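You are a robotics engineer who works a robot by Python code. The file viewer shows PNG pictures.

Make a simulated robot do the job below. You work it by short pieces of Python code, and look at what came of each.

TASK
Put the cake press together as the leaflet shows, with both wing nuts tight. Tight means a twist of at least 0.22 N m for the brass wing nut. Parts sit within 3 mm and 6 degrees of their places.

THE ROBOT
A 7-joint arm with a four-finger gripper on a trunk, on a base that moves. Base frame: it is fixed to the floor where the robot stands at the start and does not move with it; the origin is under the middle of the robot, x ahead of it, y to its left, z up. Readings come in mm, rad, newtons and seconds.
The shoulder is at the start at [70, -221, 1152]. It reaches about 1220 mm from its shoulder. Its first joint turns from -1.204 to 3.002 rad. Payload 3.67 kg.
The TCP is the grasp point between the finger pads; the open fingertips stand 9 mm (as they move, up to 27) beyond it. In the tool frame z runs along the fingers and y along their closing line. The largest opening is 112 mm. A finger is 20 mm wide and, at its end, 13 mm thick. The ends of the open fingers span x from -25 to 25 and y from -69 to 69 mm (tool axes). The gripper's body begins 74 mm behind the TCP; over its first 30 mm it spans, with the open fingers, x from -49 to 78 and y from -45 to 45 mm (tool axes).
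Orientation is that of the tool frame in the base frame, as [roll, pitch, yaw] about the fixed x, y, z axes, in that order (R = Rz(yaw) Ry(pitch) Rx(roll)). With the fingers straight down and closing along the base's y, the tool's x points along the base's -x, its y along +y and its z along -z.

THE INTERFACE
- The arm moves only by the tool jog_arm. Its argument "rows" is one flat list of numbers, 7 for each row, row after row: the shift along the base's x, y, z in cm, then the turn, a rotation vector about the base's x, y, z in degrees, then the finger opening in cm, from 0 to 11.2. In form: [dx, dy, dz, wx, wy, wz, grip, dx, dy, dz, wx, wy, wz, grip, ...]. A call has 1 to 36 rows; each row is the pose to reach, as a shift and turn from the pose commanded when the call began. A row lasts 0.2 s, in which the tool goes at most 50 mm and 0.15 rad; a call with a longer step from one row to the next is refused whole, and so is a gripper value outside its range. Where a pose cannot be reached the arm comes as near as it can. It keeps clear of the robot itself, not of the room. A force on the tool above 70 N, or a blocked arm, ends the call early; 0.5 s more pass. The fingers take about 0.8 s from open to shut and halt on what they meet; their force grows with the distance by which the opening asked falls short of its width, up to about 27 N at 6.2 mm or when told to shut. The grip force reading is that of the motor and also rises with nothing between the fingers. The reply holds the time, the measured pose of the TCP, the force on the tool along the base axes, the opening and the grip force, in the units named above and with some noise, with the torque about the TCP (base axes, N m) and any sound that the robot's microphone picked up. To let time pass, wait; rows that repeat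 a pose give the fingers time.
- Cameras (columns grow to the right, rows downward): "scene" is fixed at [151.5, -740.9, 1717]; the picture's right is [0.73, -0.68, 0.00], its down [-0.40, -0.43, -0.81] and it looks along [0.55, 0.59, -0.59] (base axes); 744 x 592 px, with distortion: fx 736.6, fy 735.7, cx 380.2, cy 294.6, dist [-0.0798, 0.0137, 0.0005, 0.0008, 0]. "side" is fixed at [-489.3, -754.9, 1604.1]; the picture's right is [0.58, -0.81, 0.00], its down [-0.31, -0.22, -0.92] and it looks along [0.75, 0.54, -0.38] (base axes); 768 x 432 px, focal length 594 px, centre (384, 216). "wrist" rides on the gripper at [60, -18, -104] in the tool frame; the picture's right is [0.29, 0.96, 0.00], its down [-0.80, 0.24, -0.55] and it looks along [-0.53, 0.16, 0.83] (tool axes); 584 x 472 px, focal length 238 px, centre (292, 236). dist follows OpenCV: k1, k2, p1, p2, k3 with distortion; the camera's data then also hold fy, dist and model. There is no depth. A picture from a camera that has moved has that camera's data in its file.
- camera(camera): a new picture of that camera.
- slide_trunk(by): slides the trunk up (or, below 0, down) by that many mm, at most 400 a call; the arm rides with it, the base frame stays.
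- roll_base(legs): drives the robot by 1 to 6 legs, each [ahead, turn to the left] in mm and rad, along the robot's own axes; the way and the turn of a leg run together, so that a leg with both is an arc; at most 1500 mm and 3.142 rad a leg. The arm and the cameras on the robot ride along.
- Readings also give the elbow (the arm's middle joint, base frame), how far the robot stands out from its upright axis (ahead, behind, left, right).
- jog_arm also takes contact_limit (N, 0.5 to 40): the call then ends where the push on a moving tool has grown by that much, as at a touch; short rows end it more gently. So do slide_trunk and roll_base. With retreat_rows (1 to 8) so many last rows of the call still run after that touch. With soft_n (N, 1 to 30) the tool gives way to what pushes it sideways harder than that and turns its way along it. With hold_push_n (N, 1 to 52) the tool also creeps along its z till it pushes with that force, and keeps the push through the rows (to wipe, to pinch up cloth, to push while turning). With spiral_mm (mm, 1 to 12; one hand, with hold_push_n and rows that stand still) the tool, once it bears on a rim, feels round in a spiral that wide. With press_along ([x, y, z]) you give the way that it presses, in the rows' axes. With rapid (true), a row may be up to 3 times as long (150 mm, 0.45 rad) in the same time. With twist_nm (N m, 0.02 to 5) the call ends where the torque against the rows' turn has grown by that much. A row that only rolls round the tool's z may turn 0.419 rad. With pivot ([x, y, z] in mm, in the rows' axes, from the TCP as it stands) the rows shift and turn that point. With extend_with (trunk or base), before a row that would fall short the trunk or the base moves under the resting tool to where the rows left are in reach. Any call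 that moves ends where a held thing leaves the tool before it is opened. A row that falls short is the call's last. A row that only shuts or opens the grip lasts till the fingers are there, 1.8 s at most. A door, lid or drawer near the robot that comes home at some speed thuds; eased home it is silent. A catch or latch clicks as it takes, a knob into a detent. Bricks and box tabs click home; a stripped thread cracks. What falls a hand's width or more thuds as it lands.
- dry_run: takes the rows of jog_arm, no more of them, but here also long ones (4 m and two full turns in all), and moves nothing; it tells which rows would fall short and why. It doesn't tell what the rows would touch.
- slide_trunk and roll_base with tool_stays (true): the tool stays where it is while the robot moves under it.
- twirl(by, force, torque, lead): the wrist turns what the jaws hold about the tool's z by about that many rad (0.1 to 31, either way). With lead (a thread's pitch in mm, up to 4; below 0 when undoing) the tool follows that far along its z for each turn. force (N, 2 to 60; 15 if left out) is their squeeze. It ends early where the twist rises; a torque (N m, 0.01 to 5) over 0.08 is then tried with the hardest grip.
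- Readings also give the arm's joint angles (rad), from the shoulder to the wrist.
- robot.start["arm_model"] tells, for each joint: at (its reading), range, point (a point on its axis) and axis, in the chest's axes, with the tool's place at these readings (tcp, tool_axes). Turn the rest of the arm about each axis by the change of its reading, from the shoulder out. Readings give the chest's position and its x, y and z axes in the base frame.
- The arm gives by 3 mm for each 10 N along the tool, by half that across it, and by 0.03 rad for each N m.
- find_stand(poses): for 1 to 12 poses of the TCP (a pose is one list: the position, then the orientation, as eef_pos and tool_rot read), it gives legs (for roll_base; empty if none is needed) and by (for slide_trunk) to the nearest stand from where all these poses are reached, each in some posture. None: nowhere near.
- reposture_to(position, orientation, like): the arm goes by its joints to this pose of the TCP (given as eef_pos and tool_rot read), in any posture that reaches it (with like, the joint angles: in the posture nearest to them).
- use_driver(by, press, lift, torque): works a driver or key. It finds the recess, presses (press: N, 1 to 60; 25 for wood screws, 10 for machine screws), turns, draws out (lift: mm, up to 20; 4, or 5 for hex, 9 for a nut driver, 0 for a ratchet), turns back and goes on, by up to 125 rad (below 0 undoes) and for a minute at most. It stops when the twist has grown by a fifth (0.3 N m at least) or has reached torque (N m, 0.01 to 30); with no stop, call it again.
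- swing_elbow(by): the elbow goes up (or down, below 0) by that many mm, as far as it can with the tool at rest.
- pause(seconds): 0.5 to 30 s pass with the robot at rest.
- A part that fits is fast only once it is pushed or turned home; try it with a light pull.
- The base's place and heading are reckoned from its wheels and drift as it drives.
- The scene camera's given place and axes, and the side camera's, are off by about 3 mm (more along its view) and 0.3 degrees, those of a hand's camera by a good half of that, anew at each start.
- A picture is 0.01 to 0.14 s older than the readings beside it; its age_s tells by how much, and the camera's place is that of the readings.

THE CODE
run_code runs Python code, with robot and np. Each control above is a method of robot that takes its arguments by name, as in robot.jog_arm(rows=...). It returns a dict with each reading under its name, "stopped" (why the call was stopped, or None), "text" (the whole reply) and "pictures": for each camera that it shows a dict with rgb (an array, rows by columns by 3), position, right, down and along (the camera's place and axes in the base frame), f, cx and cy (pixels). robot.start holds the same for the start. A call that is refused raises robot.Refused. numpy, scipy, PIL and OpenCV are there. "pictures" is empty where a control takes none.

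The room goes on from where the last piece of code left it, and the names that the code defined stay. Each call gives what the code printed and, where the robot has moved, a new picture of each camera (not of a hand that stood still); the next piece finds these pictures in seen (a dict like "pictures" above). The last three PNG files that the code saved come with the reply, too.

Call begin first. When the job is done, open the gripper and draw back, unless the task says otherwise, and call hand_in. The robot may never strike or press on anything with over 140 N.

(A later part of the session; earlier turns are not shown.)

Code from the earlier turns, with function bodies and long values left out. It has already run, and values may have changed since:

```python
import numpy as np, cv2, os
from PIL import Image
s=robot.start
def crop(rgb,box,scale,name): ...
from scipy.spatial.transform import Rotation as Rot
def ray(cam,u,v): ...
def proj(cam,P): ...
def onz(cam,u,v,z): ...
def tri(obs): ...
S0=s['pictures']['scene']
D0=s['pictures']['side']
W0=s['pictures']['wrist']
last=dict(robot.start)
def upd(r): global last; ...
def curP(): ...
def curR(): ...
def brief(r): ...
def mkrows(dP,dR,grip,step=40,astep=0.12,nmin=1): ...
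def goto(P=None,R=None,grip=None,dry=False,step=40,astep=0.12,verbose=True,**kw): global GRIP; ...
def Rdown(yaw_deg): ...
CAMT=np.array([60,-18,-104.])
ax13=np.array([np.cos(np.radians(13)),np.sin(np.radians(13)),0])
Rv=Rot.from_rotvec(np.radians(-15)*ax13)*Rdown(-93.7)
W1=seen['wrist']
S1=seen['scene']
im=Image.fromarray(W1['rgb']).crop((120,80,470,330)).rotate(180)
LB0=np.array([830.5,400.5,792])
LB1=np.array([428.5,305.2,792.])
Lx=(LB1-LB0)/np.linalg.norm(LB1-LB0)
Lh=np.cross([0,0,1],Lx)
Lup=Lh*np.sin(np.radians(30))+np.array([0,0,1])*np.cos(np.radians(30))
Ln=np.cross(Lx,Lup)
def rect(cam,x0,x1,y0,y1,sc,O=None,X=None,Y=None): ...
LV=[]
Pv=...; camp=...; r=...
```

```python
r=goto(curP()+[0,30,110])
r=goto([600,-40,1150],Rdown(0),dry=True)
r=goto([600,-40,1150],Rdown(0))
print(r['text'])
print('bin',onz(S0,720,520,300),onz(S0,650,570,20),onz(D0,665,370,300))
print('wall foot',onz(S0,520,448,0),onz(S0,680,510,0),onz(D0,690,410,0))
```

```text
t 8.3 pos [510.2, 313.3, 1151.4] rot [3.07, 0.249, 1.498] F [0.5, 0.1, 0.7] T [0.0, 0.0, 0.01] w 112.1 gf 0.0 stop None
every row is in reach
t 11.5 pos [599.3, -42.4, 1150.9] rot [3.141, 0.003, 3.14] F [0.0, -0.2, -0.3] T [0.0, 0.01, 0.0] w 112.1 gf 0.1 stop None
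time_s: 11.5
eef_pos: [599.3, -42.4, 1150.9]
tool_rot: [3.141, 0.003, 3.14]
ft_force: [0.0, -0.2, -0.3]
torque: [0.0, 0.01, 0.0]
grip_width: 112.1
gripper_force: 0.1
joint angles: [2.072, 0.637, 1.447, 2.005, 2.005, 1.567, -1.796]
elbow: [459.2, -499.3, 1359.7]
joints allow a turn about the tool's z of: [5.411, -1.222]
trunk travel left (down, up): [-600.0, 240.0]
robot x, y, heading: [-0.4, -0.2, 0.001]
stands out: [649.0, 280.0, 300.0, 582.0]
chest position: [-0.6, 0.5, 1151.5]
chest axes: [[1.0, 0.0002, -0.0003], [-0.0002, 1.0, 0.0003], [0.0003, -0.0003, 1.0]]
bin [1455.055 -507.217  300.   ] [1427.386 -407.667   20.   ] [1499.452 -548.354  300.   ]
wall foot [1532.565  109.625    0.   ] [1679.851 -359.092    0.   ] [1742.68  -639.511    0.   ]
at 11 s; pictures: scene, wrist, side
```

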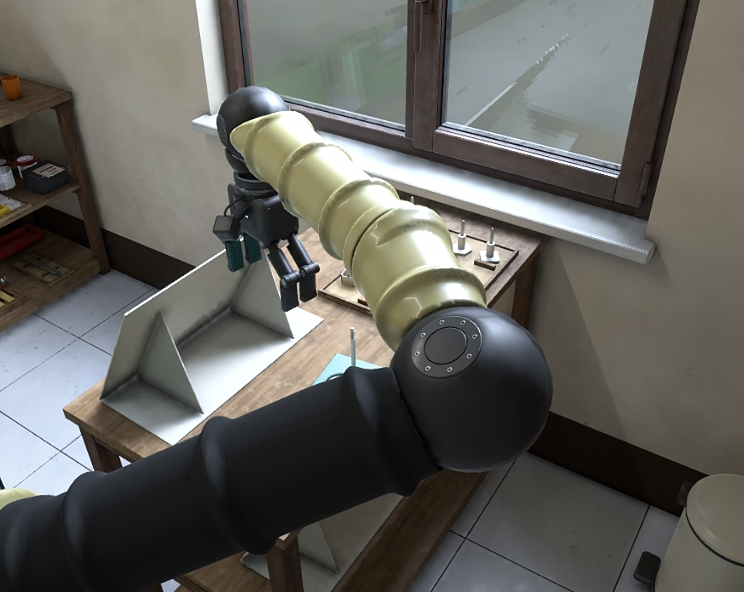

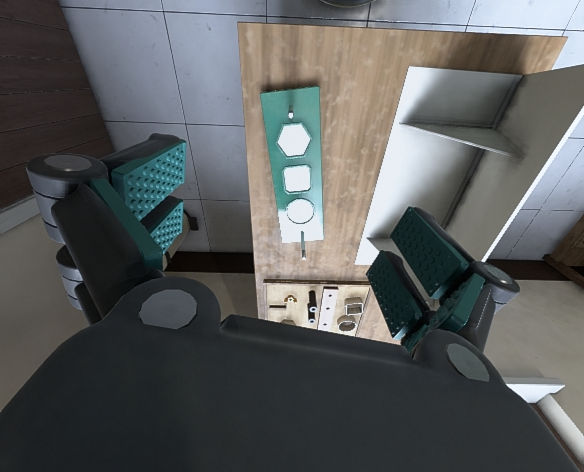

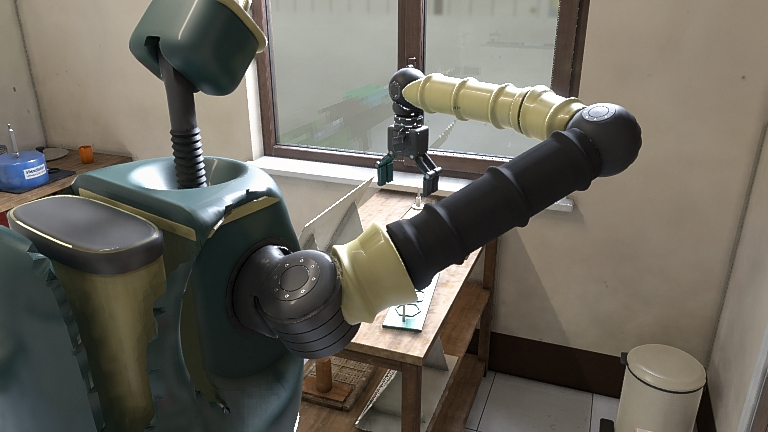

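```python
W2=seen['wrist']
print(onz(W2,58,0,0),onz(W2,103,120,0),onz(W2,200,272,0))
print('corner',tri([(W2,238,22),(S1,283,541)]),tri([(W2,568,37),(S1,65,410)]))
pts={'plR':(411,224),'plH':(461,249),'plS':(490,258),'nut1':(441,232),'nut2':(422,310),'mH':(454,283),'mR':(377,263),'mS':(354,280),'sp1':(393,307),'sp2':(405,295),'bar':(403,271)}
for k,(u,v) in pts.items(): print(k,onz(S0,u,v,795))
poses=[[586,-37,900,-3.14,0,3.14],[828,61,830,-3.14,0,3.14],[1290,380,830,-3.14,0,3.14],[1330,150,830,-3.14,0,3.14],[1000,290,830,-3.14,0,3.14]]
r=robot.find_stand(poses=poses);print(r['text'])
r=goto([600,-200,1200],Rot.from_rotvec(np.radians(-25)*np.array([1,0,0]))*Rdown(-90))
```

```text
[ 559.899 -988.085    0.   ] [ 961.988 -880.106    0.   ] [1823.151 -355.692    0.   ]
corner (array([ 496.622, -156.142,  785.555]), array([0.291, 0.291])) (array([370.447, 326.427, 788.784]), array([0.061, 0.061]))
plR [1277.973  361.099  795.   ]
plH [1282.465  199.602  795.   ]
plS [1302.671  128.215  795.   ]
nut1 [1304.383  284.465  795.   ]
nut2 [1046.098   95.315  795.   ]
mH [1167.445  116.503  795.   ]
mR [1097.865  289.443  795.   ]
mS [1014.765  273.887  795.   ]
sp1 [1009.127  143.84   795.   ]
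sp2 [1057.488  157.378  795.   ]
bar [1118.447  225.946  795.   ]
legs: [[0.0, 0.909], [855.1, 0.0], [0.0, -0.909]]
by: 0.0
t 14.9 pos [601.1, -197.6, 1197.9] rot [-3.135, 0.436, 1.576] F [-0.6, 0.2, -0.3] T [0.02, 0.02, -0.03] w 112.1 gf 0.0 stop None
at 15 s; pictures: scene, wrist, side
```

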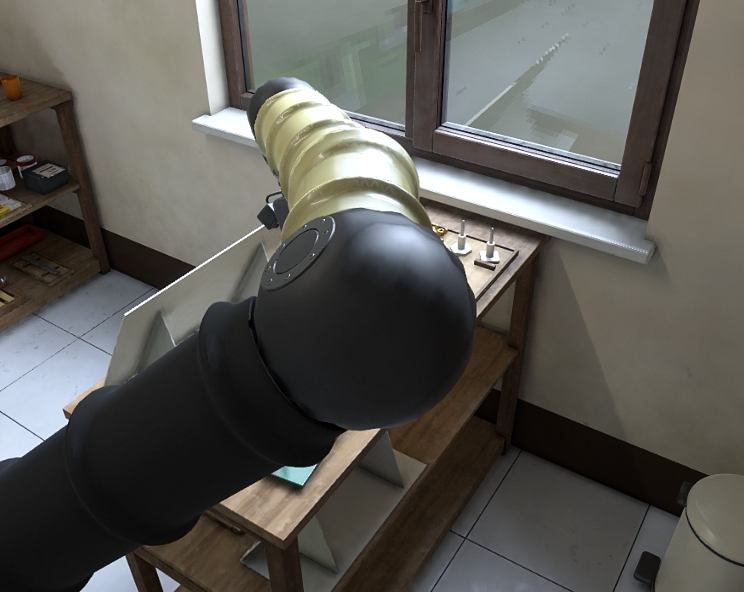

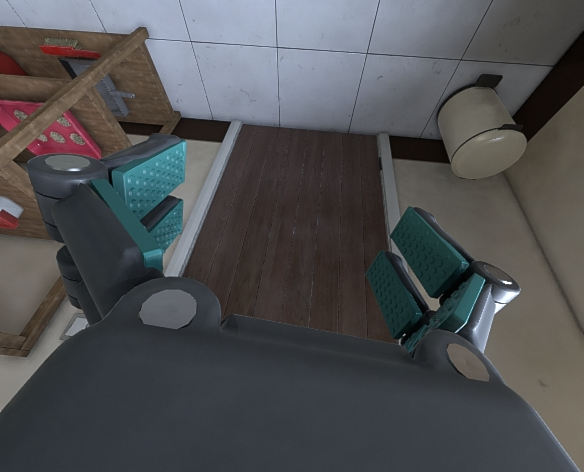

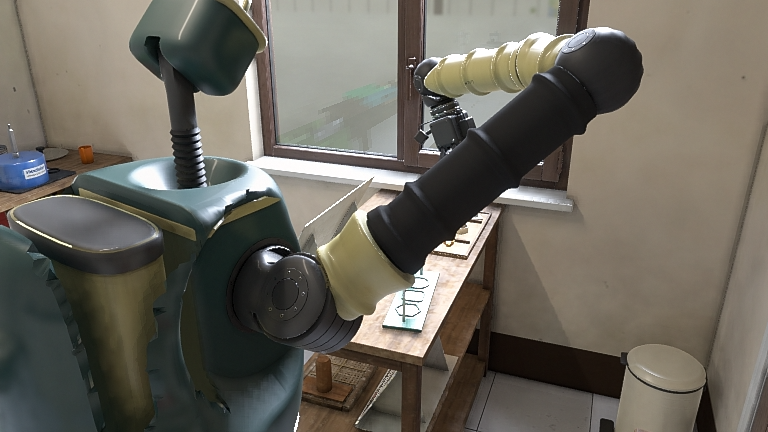

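```python
TO=np.array([496.6,-156.1,0]);TA=np.array([np.cos(np.radians(14.7)),np.sin(np.radians(14.7)),0]);TB=np.cross([0,0,1],TA)
def tb(P): P=np.array(P)-TO;return np.array([P@TA,P@TB,P[2]])
def bt(a,b,z=0): return TO+a*TA+b*TB+np.array([0,0,z])
print('shelf leg',tb(onz(S0,105,272,0)))
print('stool',tb(onz(W0,469,110,0)),tb(onz(W0,473,42,0)),tb(onz(W0,555,65,450)))
print('shelf',tb(onz(W0,470,262,0)),tb(onz(W0,555,135,0)))
r=goto([450,100,1220],Rdown(-20))
r=goto([420,300,1220],Rdown(60))
print(r['text'])
```

```text
shelf leg [1039.639 1862.152    0.   ]
stool [  83.424 1351.34    -0.   ] [-166.338 1254.656    0.   ] [ -71.527 1245.192  450.   ]
shelf [1010.903 1780.679    0.   ] [ 178.277 1834.958    0.   ]
t 17.6 pos [448.4, 96.7, 1219.6] rot [3.14, -0.002, 2.79] F [-0.5, -1.3, -0.2] T [0.04, -0.02, 0.01] w 112.1 gf 0.0 stop None
t 20.4 pos [421.0, 302.4, 1218.7] rot [-3.14, -0.004, -2.093] F [0.5, -0.7, -0.4] T [0.03, 0.02, 0.03] w 112.1 gf 0.1 stop None
time_s: 20.4
eef_pos: [421.0, 302.4, 1218.7]
tool_rot: [-3.14, -0.004, -2.093]
ft_force: [0.5, -0.7, -0.4]
torque: [0.03, 0.02, 0.03]
grip_width: 112.1
gripper_force: 0.1
joint angles: [2.066, -0.038, 1.74, 1.759, 2.089, 1.611, -2.337]
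elbow: [523.0, -163.3, 1401.9]
joints allow a turn about the tool's z of: [5.934, -0.698]
trunk travel left (down, up): [-600.0, 240.0]
robot x, y, heading: [-0.4, -0.2, 0.001]
stands out: [614.0, 280.0, 360.0, 300.0]
chest position: [0.3, -0.4, 1151.9]
chest axes: [[1.0, -0.0001, -0.0002], [0.0001, 1.0, 0.0006], [0.0002, -0.0006, 1.0]]
at 20 s; pictures: scene, wrist, side
```

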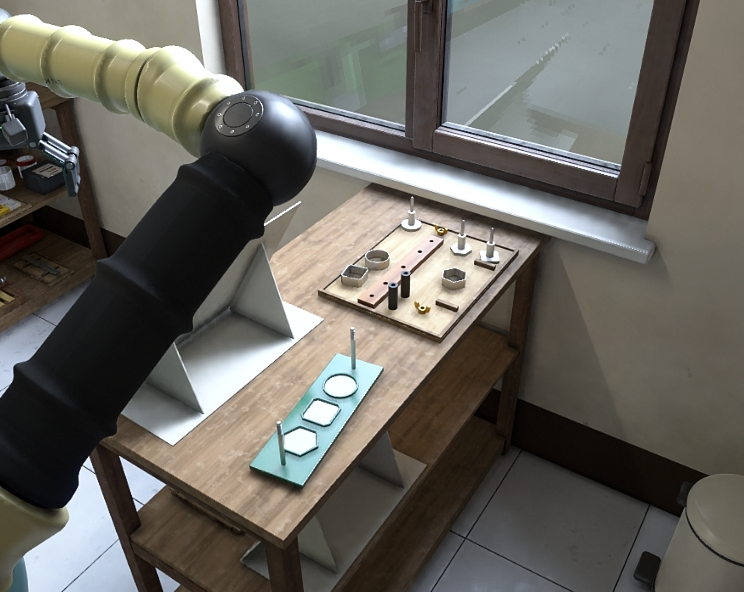

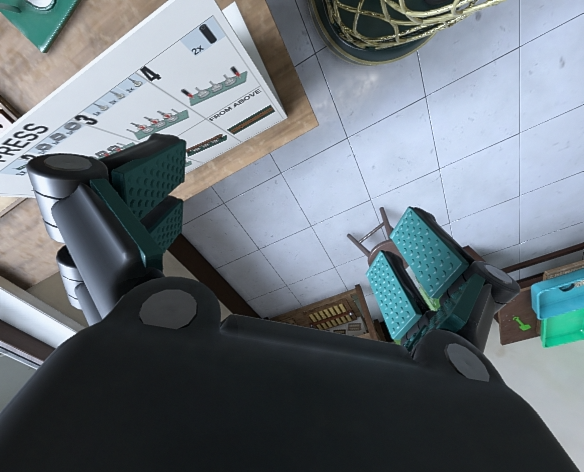

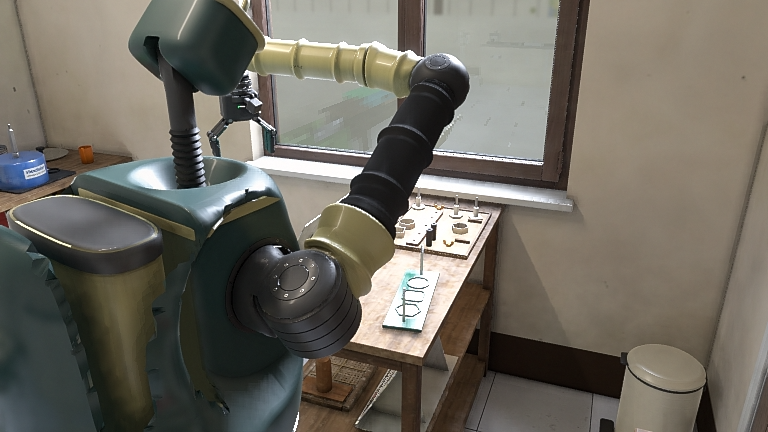

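```python
W3=seen['wrist']
crop(W3['rgb'],(320,180,480,340),5,'a.png')
crop(W0['rgb'],(440,0,584,140),6,'b.png')
for uv in [(348,235),(382,207)]: print(tb(onz(W3,*uv,0)))
print(tb([0,0,0]))
print(tb(onz(W3,375,65,100)),tb(onz(W3,375,65,0)))
```

```text
[  90.12  1343.343    0.   ]
[-168.416 1247.435    0.   ]
[-440.734  277.007    0.   ]
[-317.167  524.956  100.   ] [-344.246  534.543    0.   ]
at 20 s; pictures: a.png, b.png
```

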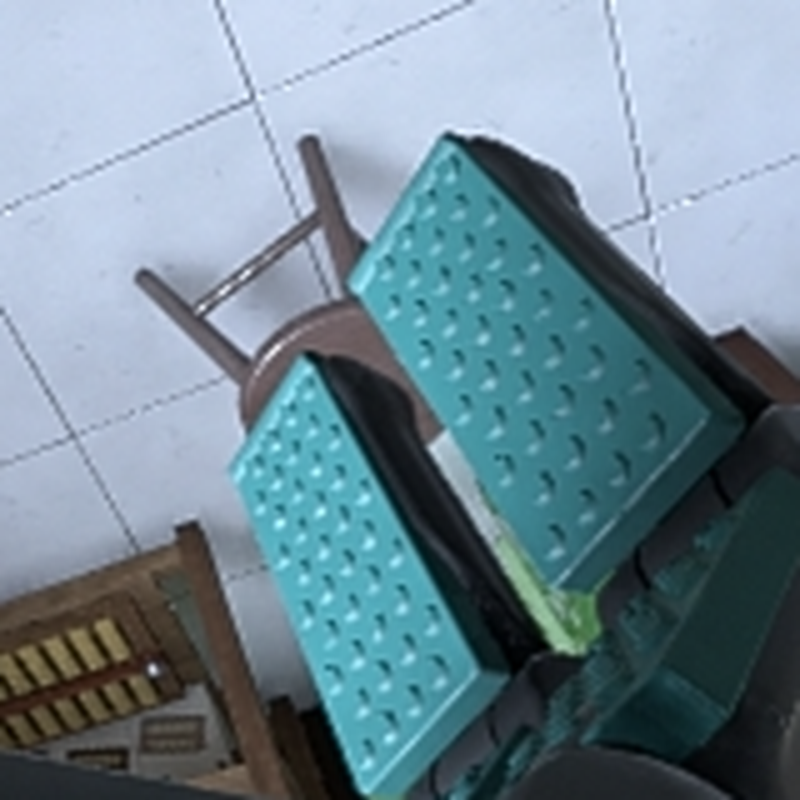

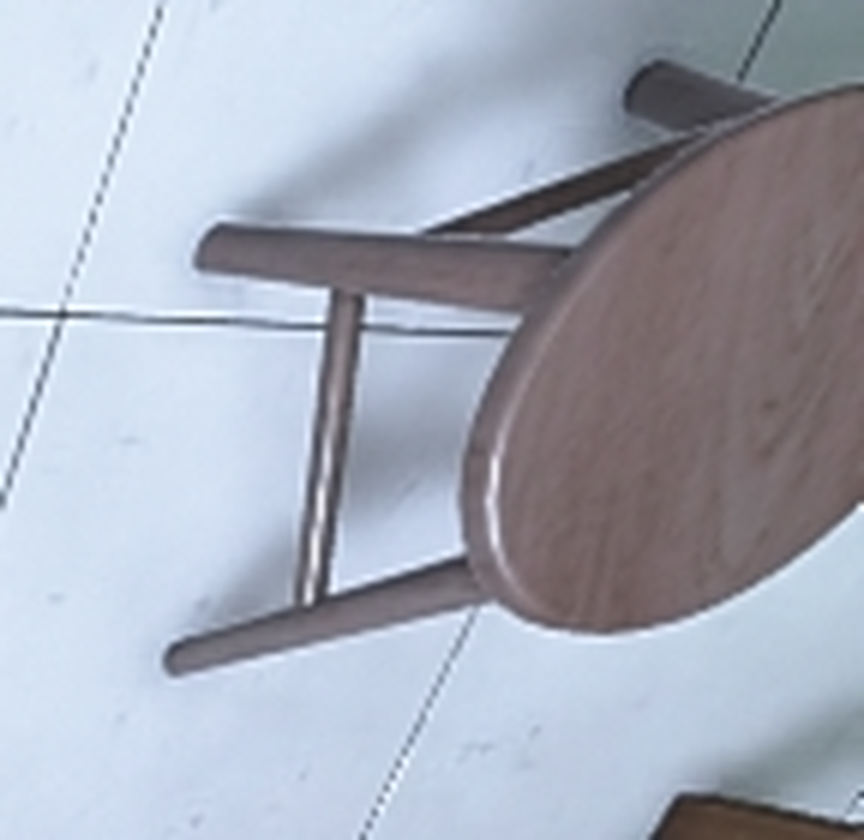

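```python
r=goto([440,150,1250],Rdown(0))
def pose2d(): return np.array(last['robot x, y, heading'],float)
x,y,h=pose2d()
w1=bt(-380,845);w2=bt(400,875)
h1=np.arctan2(w1[1]-y,w1[0]-x);d1=np.hypot(w1[0]-x,w1[1]-y)
h2=np.arctan2(w2[1]-w1[1],w2[0]-w1[0])
print(w1,w2,h1,d1,h2)
r=upd(robot.roll_base(legs=[[0,float(h1-h)],[float(d1),0],[0,float(h2-h1)]]))
print(r['text'])
```

```text
t 22.7 pos [440.0, 149.4, 1251.1] rot [3.135, 0.006, 3.137] F [0.0, 0.5, -0.1] T [0.01, -0.02, 0.02] w 112.1 gf 0.0 stop None
[-85.387 564.813   0.   ] [661.469 791.762   0.   ] 1.7200934051476215 571.369213592186 0.29500599006435435
time_s: 33.7
eef_pos: [257.6, 861.4, 1251.9]
tool_rot: [3.134, 0.005, -2.836]
ft_force: [-0.4, 0.8, 0.8]
torque: [-0.01, 0.0, 0.03]
grip_width: 112.1
gripper_force: 0.0
joint angles: [2.239, 0.284, 1.62, 1.972, 2.248, 1.527, -1.447]
elbow: [430.0, 413.3, 1466.6]
trunk travel left (down, up): [-600.0, 240.0]
robot x, y, heading: [-113.9, 584.1, 0.302]
stands out: [555.0, 280.0, 300.0, 400.0]
chest position: [-116.2, 584.3, 1152.4]
chest axes: [[0.9533, 0.3019, -0.0002], [-0.3019, 0.9533, 0.0], [0.0002, 0.0, 1.0]]
at 34 s; pictures: scene, wrist, side
```

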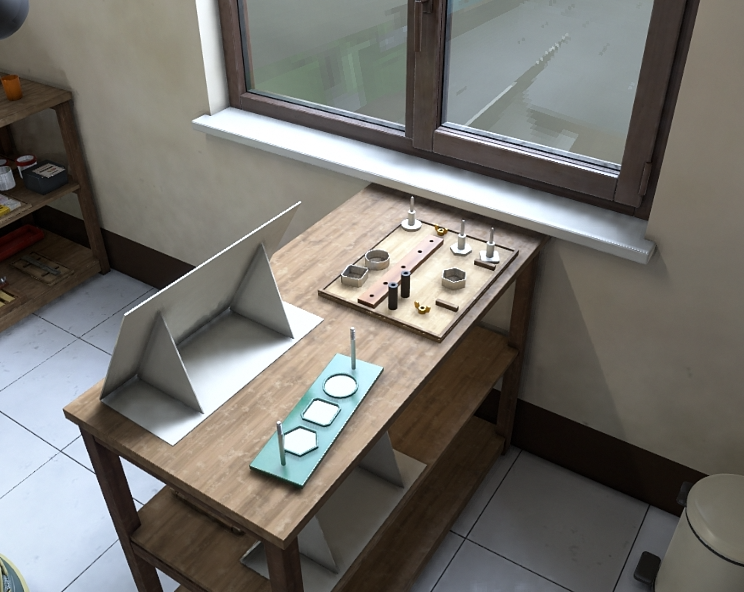

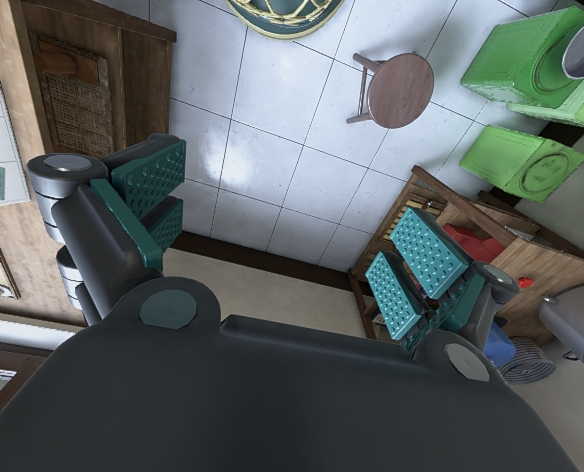

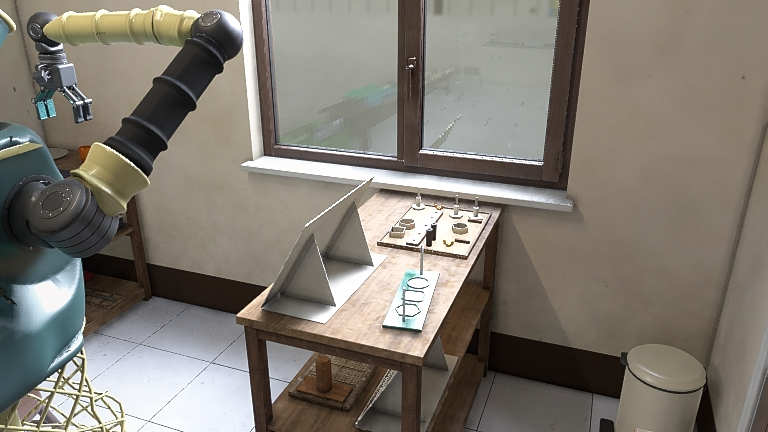

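```python
W4=seen['wrist'];SREF=seen['scene'];DREF=seen['side']
print([tb(onz(W4,*uv,0)) for uv in [(355,56),(348,121),(175,37)]])
x,y,h=pose2d();print(tb([x,y,0]))
r=upd(robot.slide_trunk(by=100))
w2=bt(400,870)
h2=np.arctan2(w2[1]-y,w2[0]-x);d2=np.hypot(w2[0]-x,w2[1]-y)
r=upd(robot.roll_base(legs=[[0,float(h2-h)],[float(d2*0.5),0]]))
print(r['text']);print(tb([*pose2d()[:2],0]))
```

```text
[array([-200.215, 1273.002,    0.   ]), array([  52.999, 1366.081,    0.   ]), array([  3.582, 494.535,   0.   ])]
[-402.685  870.891    0.   ]
time_s: 38.8
eef_pos: [669.8, 944.9, 1351.0]
tool_rot: [3.135, 0.004, -2.893]
ft_force: [0.4, -0.3, -0.5]
torque: [0.03, 0.04, -0.03]
grip_width: 112.1
gripper_force: 0.0
joint angles: [2.239, 0.283, 1.62, 1.974, 2.246, 1.525, -1.445]
elbow: [817.3, 483.7, 1568.6]
trunk travel left (down, up): [-700.0, 140.0]
robot x, y, heading: [282.9, 692.2, 0.254]
stands out: [557.0, 280.0, 300.0, 400.0]
chest position: [281.8, 690.5, 1252.9]
chest axes: [[0.9681, 0.2504, -0.0008], [-0.2504, 0.9681, 0.0002], [0.0008, 0.0, 1.0]]
[  8.558 874.761   0.   ]
at 39 s; pictures: scene, wrist, side
```

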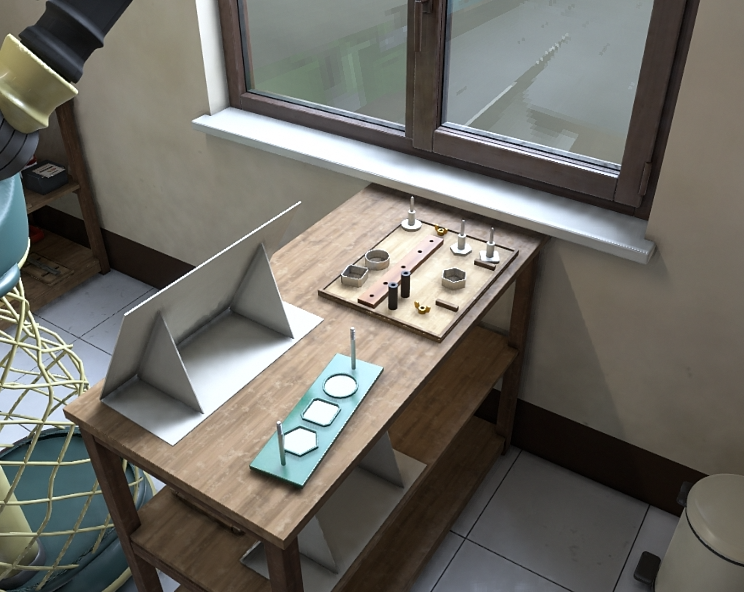

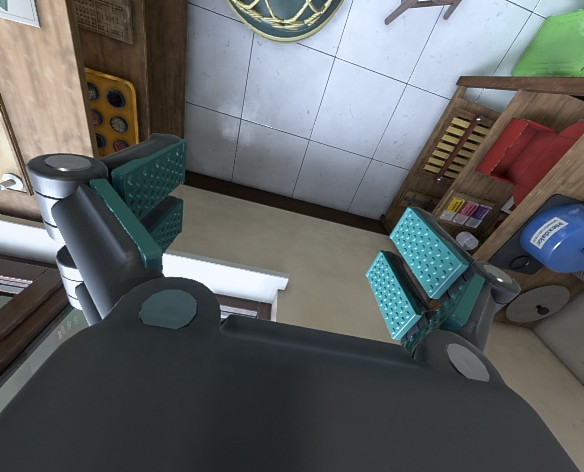

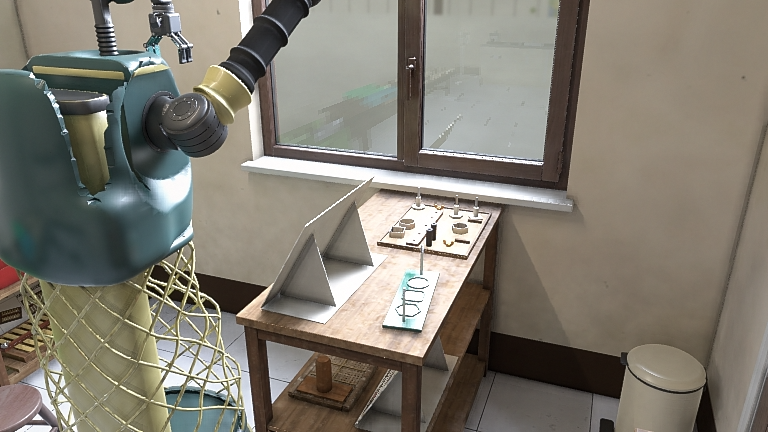

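```python
W5=seen['wrist']
print('wall',[tb(onz(W5,*uv,0)) for uv in [(190,172),(380,220)]])
r=upd(robot.roll_base(legs=[[385,0],[0,-0.9]]))
print(r['text']);print(tb([*pose2d()[:2],0]))
```

```text
wall [array([1043.248,  540.975,    0.   ]), array([1022.969, 1850.737,    0.   ])]
time_s: 43.8
eef_pos: [1095.8, 607.8, 1350.8]
tool_rot: [3.133, 0.005, 2.428]
ft_force: [-0.2, 0.2, 0.1]
torque: [-0.03, 0.0, 0.0]
grip_width: 112.1
gripper_force: 0.1
joint angles: [2.238, 0.284, 1.62, 1.976, 2.246, 1.525, -1.445]
elbow: [804.0, 221.6, 1568.3]
trunk travel left (down, up): [-700.0, 140.0]
robot x, y, heading: [661.2, 781.5, -0.712]
stands out: [556.0, 280.0, 300.0, 400.0]
chest position: [664.7, 781.9, 1251.9]
chest axes: [[0.7576, -0.6528, -0.0003], [0.6528, 0.7576, 0.0], [0.0002, -0.0002, 1.0]]
[397.136 865.142   0.   ]
at 44 s; pictures: scene, wrist, side
```

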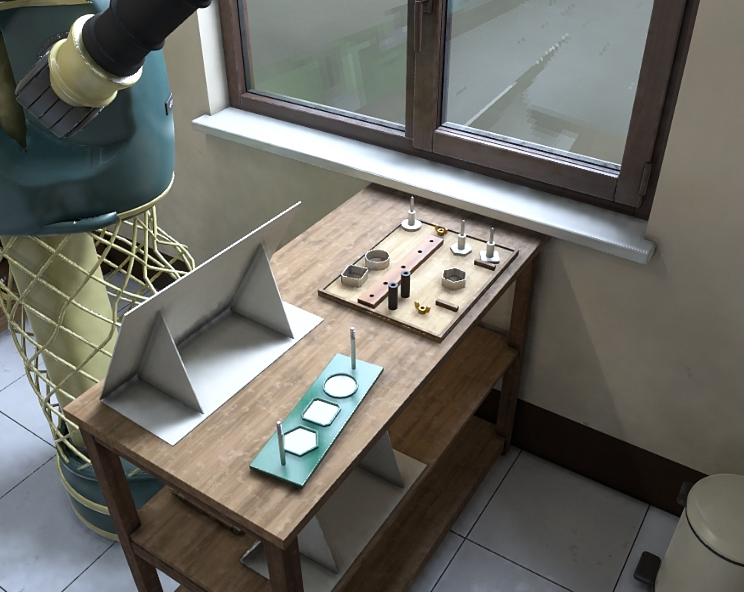

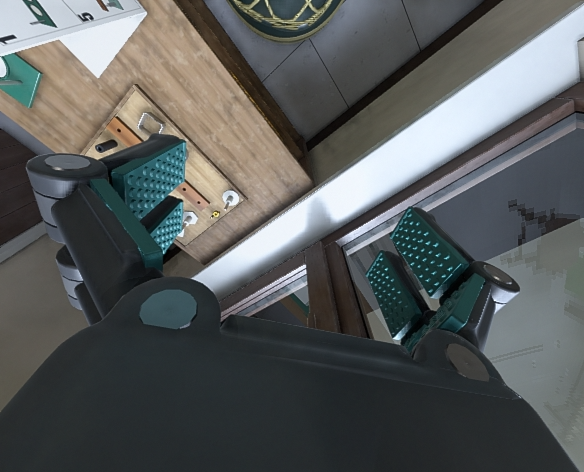

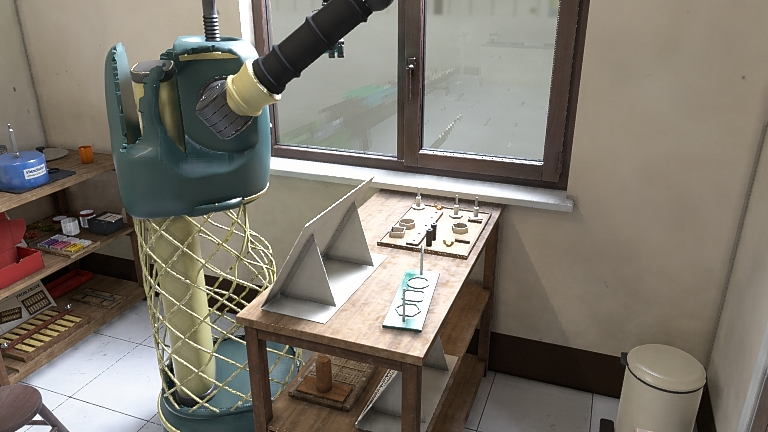

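```python
VIEWS=[]
def snap(tag=''):
    r=robot.camera(camera='wrist');w=r['pictures']['wrist']
    if 'eef_pos' in r: upd(r)
    w['tag']=tag;w['P']=curP();w['R']=curR();w['g']=last['grip_width'];VIEWS.append(w);return w
LT0=np.array([465,166,1046.]);LT1=np.array([876,260,1046.])
def segdist(a,b,c,d):
    t=np.linspace(0,1,40)[:,None];A=a+t*(b-a);B=c+t*(d-c)
    return np.min(np.linalg.norm(A[:,None]-B[None],axis=2))
def clear():
    wr=curP()-222*curR().as_matrix()[:,2];el=np.array(last['elbow'])
    print('forearm-leaflet axis distance',round(segdist(wr,el,LT0,LT1)),'elbow',el,'joints',last['joint angles'])
r=goto([1100,250,1150],Rdown(-41),dry=True)
r=goto([1100,250,1150],Rdown(-41));clear();print(r['text'])
r=robot.camera(camera='wrist');print(r.keys(),r['text'])
```

```text
every row is in reach
t 46.5 pos [1101.2, 251.6, 1152.6] rot [3.138, 0.001, 2.43] F [0.7, -0.1, 1.0] T [-0.05, -0.02, 0.01] w 112.1 gf 0.1 stop None
forearm-leaflet axis distance 349 elbow [ 651.5   75.7 1394.5] joints [1.946, 0.737, 1.346, 1.939, 1.84, 1.501, -1.977]
time_s: 46.5
eef_pos: [1101.2, 251.6, 1152.6]
tool_rot: [3.138, 0.001, 2.43]
ft_force: [0.7, -0.1, 1.0]
torque: [-0.05, -0.02, 0.01]
grip_width: 112.1
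gripper_force: 0.1
joint angles: [1.946, 0.737, 1.346, 1.939, 1.84, 1.501, -1.977]
elbow: [651.5, 75.7, 1394.5]
joints allow a turn about the tool's z of: [5.585, -1.047]
trunk travel left (down, up): [-700.0, 140.0]
robot x, y, heading: [661.3, 781.5, -0.71]
stands out: [731.0, 280.0, 300.0, 629.0]
chest position: [664.7, 782.8, 1253.4]
chest axes: [[0.7583, -0.6519, 0.0001], [0.6519, 0.7583, -0.0002], [0.0, 0.0002, 1.0]]
dict_keys(['stopped', 'text', 'taken', 'pictures']) taken
at 47 s; pictures: scene, wrist, side
```

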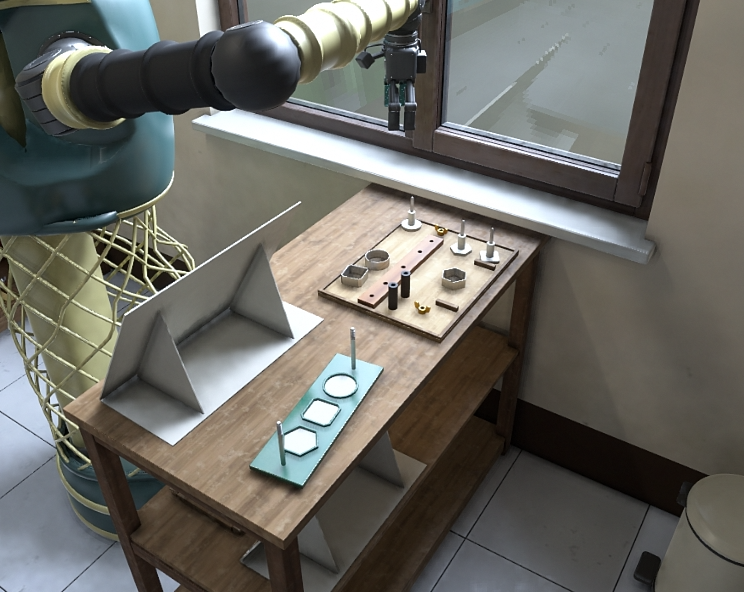

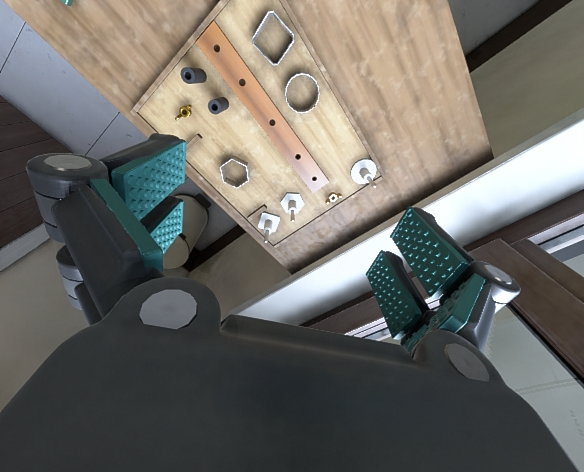

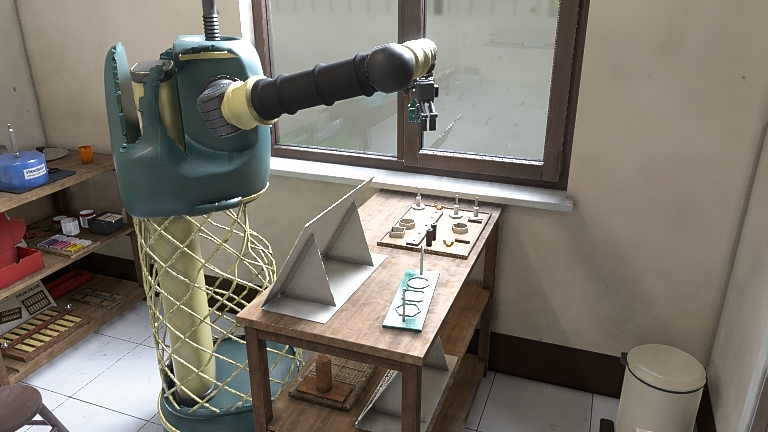

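```python
def clear():
    wr=curP()-222*curR().as_matrix()[:,2];el=np.array(last['elbow'])
    sh=np.array(last['chest position'])+np.array(last['chest axes']).T@np.array([70,-221,0])
    print('clear fore',round(segdist(wr,el,LT0,LT1)),'upper',round(segdist(sh,el,LT0,LT1)),'elbow',el,'joints',last['joint angles'])
r=upd(robot.swing_elbow(by=120));brief(r);clear()
for i in range(6):
    r=upd(robot.pause(seconds=0.5));w=robot.camera(camera='wrist')['pictures']['wrist']
    print(r['eef_pos'],r['tool_rot'],r['ft_force'],r['torque'],r['robot x, y, heading'],w['position'],w['along'])
```

```text
t 48.2 pos [1099.7, 250.8, 1152.3] rot [3.138, 0.001, 2.43] F [-0.8, -0.3, 0.8] T [0.0, 0.01, -0.01] w 112.1 gf 0.0 stop None
clear fore 382 upper 363 elbow [ 657.7  126.1 1514.1] joints [2.26, 0.625, 0.944, 1.939, 2.039, 1.236, -2.082]
[1101.1, 250.9, 1152.0] [3.14, 0.001, 2.43] [-0.6, 0.2, 0.1] [0.01, -0.03, -0.01] [661.3, 781.5, -0.71] [1044.1  277.1 1257.5] [ 0.508 -0.225 -0.831]
[1101.1, 251.1, 1152.1] [3.14, 0.001, 2.43] [0.1, -0.3, 0.0] [-0.01, 0.02, 0.02] [661.3, 781.5, -0.71] [1044.1  277.3 1257.7] [ 0.508 -0.225 -0.831]
[1101.1, 251.1, 1152.1] [3.14, 0.001, 2.43] [0.4, -0.4, 0.6] [-0.01, 0.03, -0.01] [661.3, 781.5, -0.71] [1044.   277.3 1257.7] [ 0.508 -0.225 -0.831]
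[1101.0, 251.1, 1152.1] [3.14, 0.001, 2.43] [0.4, -0.9, -0.4] [-0.01, 0.02, -0.02] [661.3, 781.5, -0.71] [1044.   277.3 1257.7] [ 0.508 -0.225 -0.831]
[1101.0, 251.1, 1152.1] [3.14, 0.001, 2.43] [-0.5, 0.4, 0.3] [0.01, 0.0, 0.01] [661.3, 781.5, -0.71] [1044.   277.3 1257.7] [ 0.508 -0.225 -0.831]
[1101.0, 251.1, 1152.1] [3.14, 0.001, 2.43] [0.4, -1.2, 1.0] [-0.05, 0.01, 0.0] [661.3, 781.5, -0.71] [1044.   277.3 1257.7] [ 0.508 -0.225 -0.831]
at 51 s; pictures: scene, wrist, side
```

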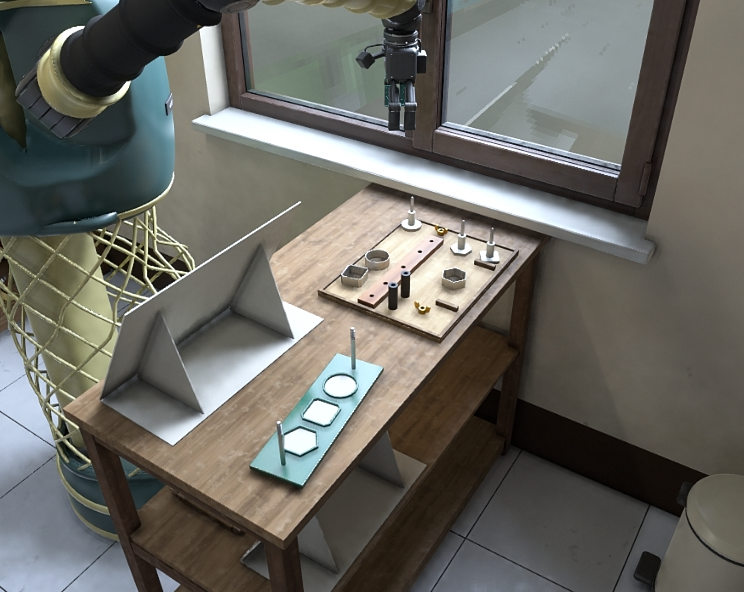

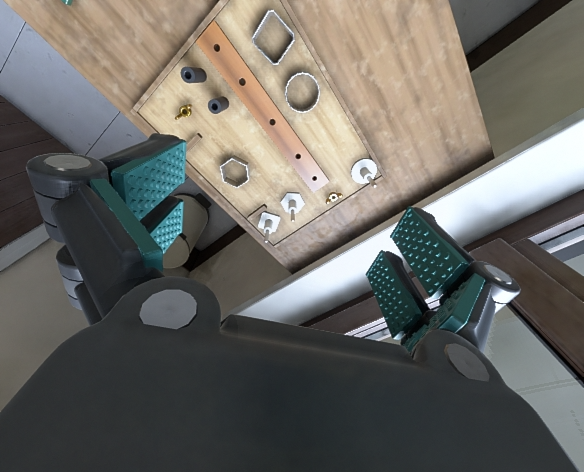

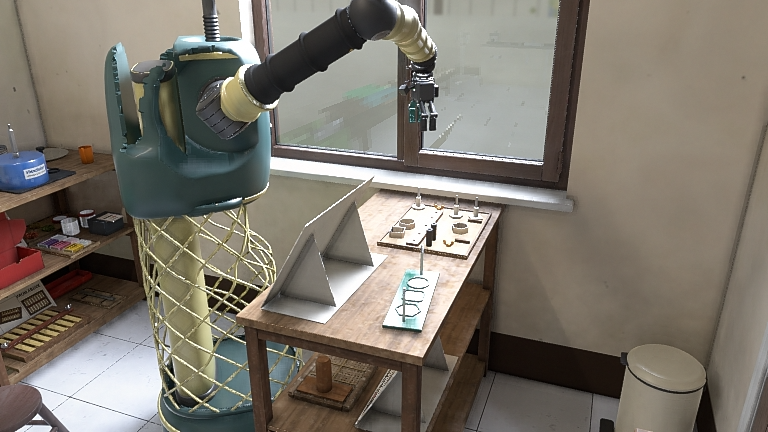

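```python
def camT(w,P,R):
    M=np.stack([w['right'],w['down'],w['along']],1)
    return R.inv().apply(w['position']-P), np.degrees((R.inv()*Rot.from_matrix(M)).as_rotvec())
print(camT(W0,np.array(s['eef_pos']),Rot.from_euler('xyz',s['tool_rot'])))
print(camT(W1,np.array([630.9,385.1,1074]),Rot.from_euler('xyz',[3.065, 0.25, 1.494])))
print(camT(W2,np.array([599.3, -42.4, 1150.9]),Rot.from_euler('xyz',[3.141, 0.003, 3.14])))
print(camT(W5,np.array([669.8, 944.9, 1351.0]),Rot.from_euler('xyz',[3.135, 0.004, -2.893])))
print(camT(w,curP(),curR()))
def settle(t=0.5):
    return upd(robot.pause(seconds=t))
def snap(tag=''):
    settle()
    r=robot.camera(camera='wrist');w=r['pictures']['wrist']
    w['tag']=tag;w['P']=curP();w['R']=curR();w['g']=last['grip_width'];w['q']=last['joint angles'];VIEWS.append(w);return w
for (P,yaw) in [([1110,220,1030],-2),([1110,220,1030],-60),([1130,220,1030],-120),([1130,200,1030],-180),([1130,200,1030],-240)]:
    r=goto(P,Rdown(yaw));clear();w=snap('tray');print(camT(w,w['P'],w['R']))
def sheet(imgs,name,cols=2,sc=1):
    h,wd=imgs[0].shape[:2];rows=(len(imgs)+cols-1)//cols
    out=np.zeros((rows*h,cols*wd,3),np.uint8)
    for i,im in enumerate(imgs): out[i//cols*h:i//cols*h+h,i%cols*wd:i%cols*wd+wd]=im
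    im=Image.fromarray(out)
    if sc!=1: im=im.resize((int(im.width*sc),int(im.height*sc)),Image.LANCZOS)
    im.save(name)
sheet([v['rgb'][:340] for v in VIEWS],'a.png',2,1.3)
```

```text
(array([  60.007,  -18.042, -104.371]), array([-28.991, -21.456,  71.072]))
(array([  59.225,  -19.108, -105.964]), array([-28.819, -21.475,  71.09 ]))
(array([  60.158,  -16.634, -105.191]), array([-28.784, -21.452,  71.018]))
(array([  60.126,  -17.145, -107.057]), array([-28.968, -21.465,  70.906]))
(array([  60.171,  -17.213, -105.688]), array([-28.948, -21.471,  71.027]))
t 52.9 pos [1110.4, 221.0, 1027.6] rot [-3.141, -0.005, 3.104] F [0.1, -0.6, -0.2] T [-0.03, -0.03, 0.0] w 112.1 gf 0.1 stop None
clear fore 290 upper 322 elbow [ 685.2   93.7 1433.9] joints [2.051, 0.641, 0.941, 1.901, 1.85, 1.162, -2.735]
(array([  61.52 ,  -17.039, -106.228]), array([-28.744, -21.466,  71.049]))
t 55.6 pos [1106.6, 218.5, 1031.3] rot [-3.141, 0.002, 2.091] F [0.0, -0.8, 0.8] T [0.04, 0.01, 0.01] w 112.1 gf 0.1 stop None
clear fore 297 upper 339 elbow [ 690.9  107.2 1467.3] joints [2.133, 0.6, 0.84, 1.911, 1.916, 1.086, -1.749]
(array([  61.348,  -16.156, -105.936]), array([-28.795, -21.559,  71.118]))
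t 58.3 pos [1130.8, 221.6, 1029.9] rot [-3.139, 0.003, 1.045] F [0.0, -0.1, -1.0] T [0.01, 0.02, 0.0] w 112.1 gf 0.1 stop None
clear fore 316 upper 359 elbow [ 731.9  139.3 1504.2] joints [2.19, 0.49, 0.73, 1.861, 2.03, 0.99, -0.763]
(array([  59.468,  -19.536, -103.929]), array([-28.965, -21.637,  70.955]))
t 60.9 pos [1129.7, 198.8, 1029.5] rot [3.142, 0.001, -0.003] F [-0.1, 0.0, -0.5] T [0.01, 0.0, 0.04] w 112.1 gf 0.1 stop None
clear fore 324 upper 379 elbow [ 747.8  172.2 1546. ] joints [2.274, 0.401, 0.567, 1.833, 2.187, 0.871, 0.154]
(array([  59.456,  -20.361, -103.551]), array([-28.992, -21.406,  71.007]))
t 63.6 pos [1130.7, 201.5, 1031.2] rot [3.135, -0.001, -1.047] F [0.3, -0.3, 0.4] T [0.0, 0.02, 0.01] w 112.1 gf 0.0 stop None
clear fore 332 upper 400 elbow [ 790.8  237.4 1589.4] joints [2.365, 0.236, 0.386, 1.833, 2.459, 0.733, 1.011]
(array([  60.566,  -17.038, -105.219]), array([-28.876, -21.701,  70.978]))
at 64 s; pictures: scene, wrist, side, a.png
```

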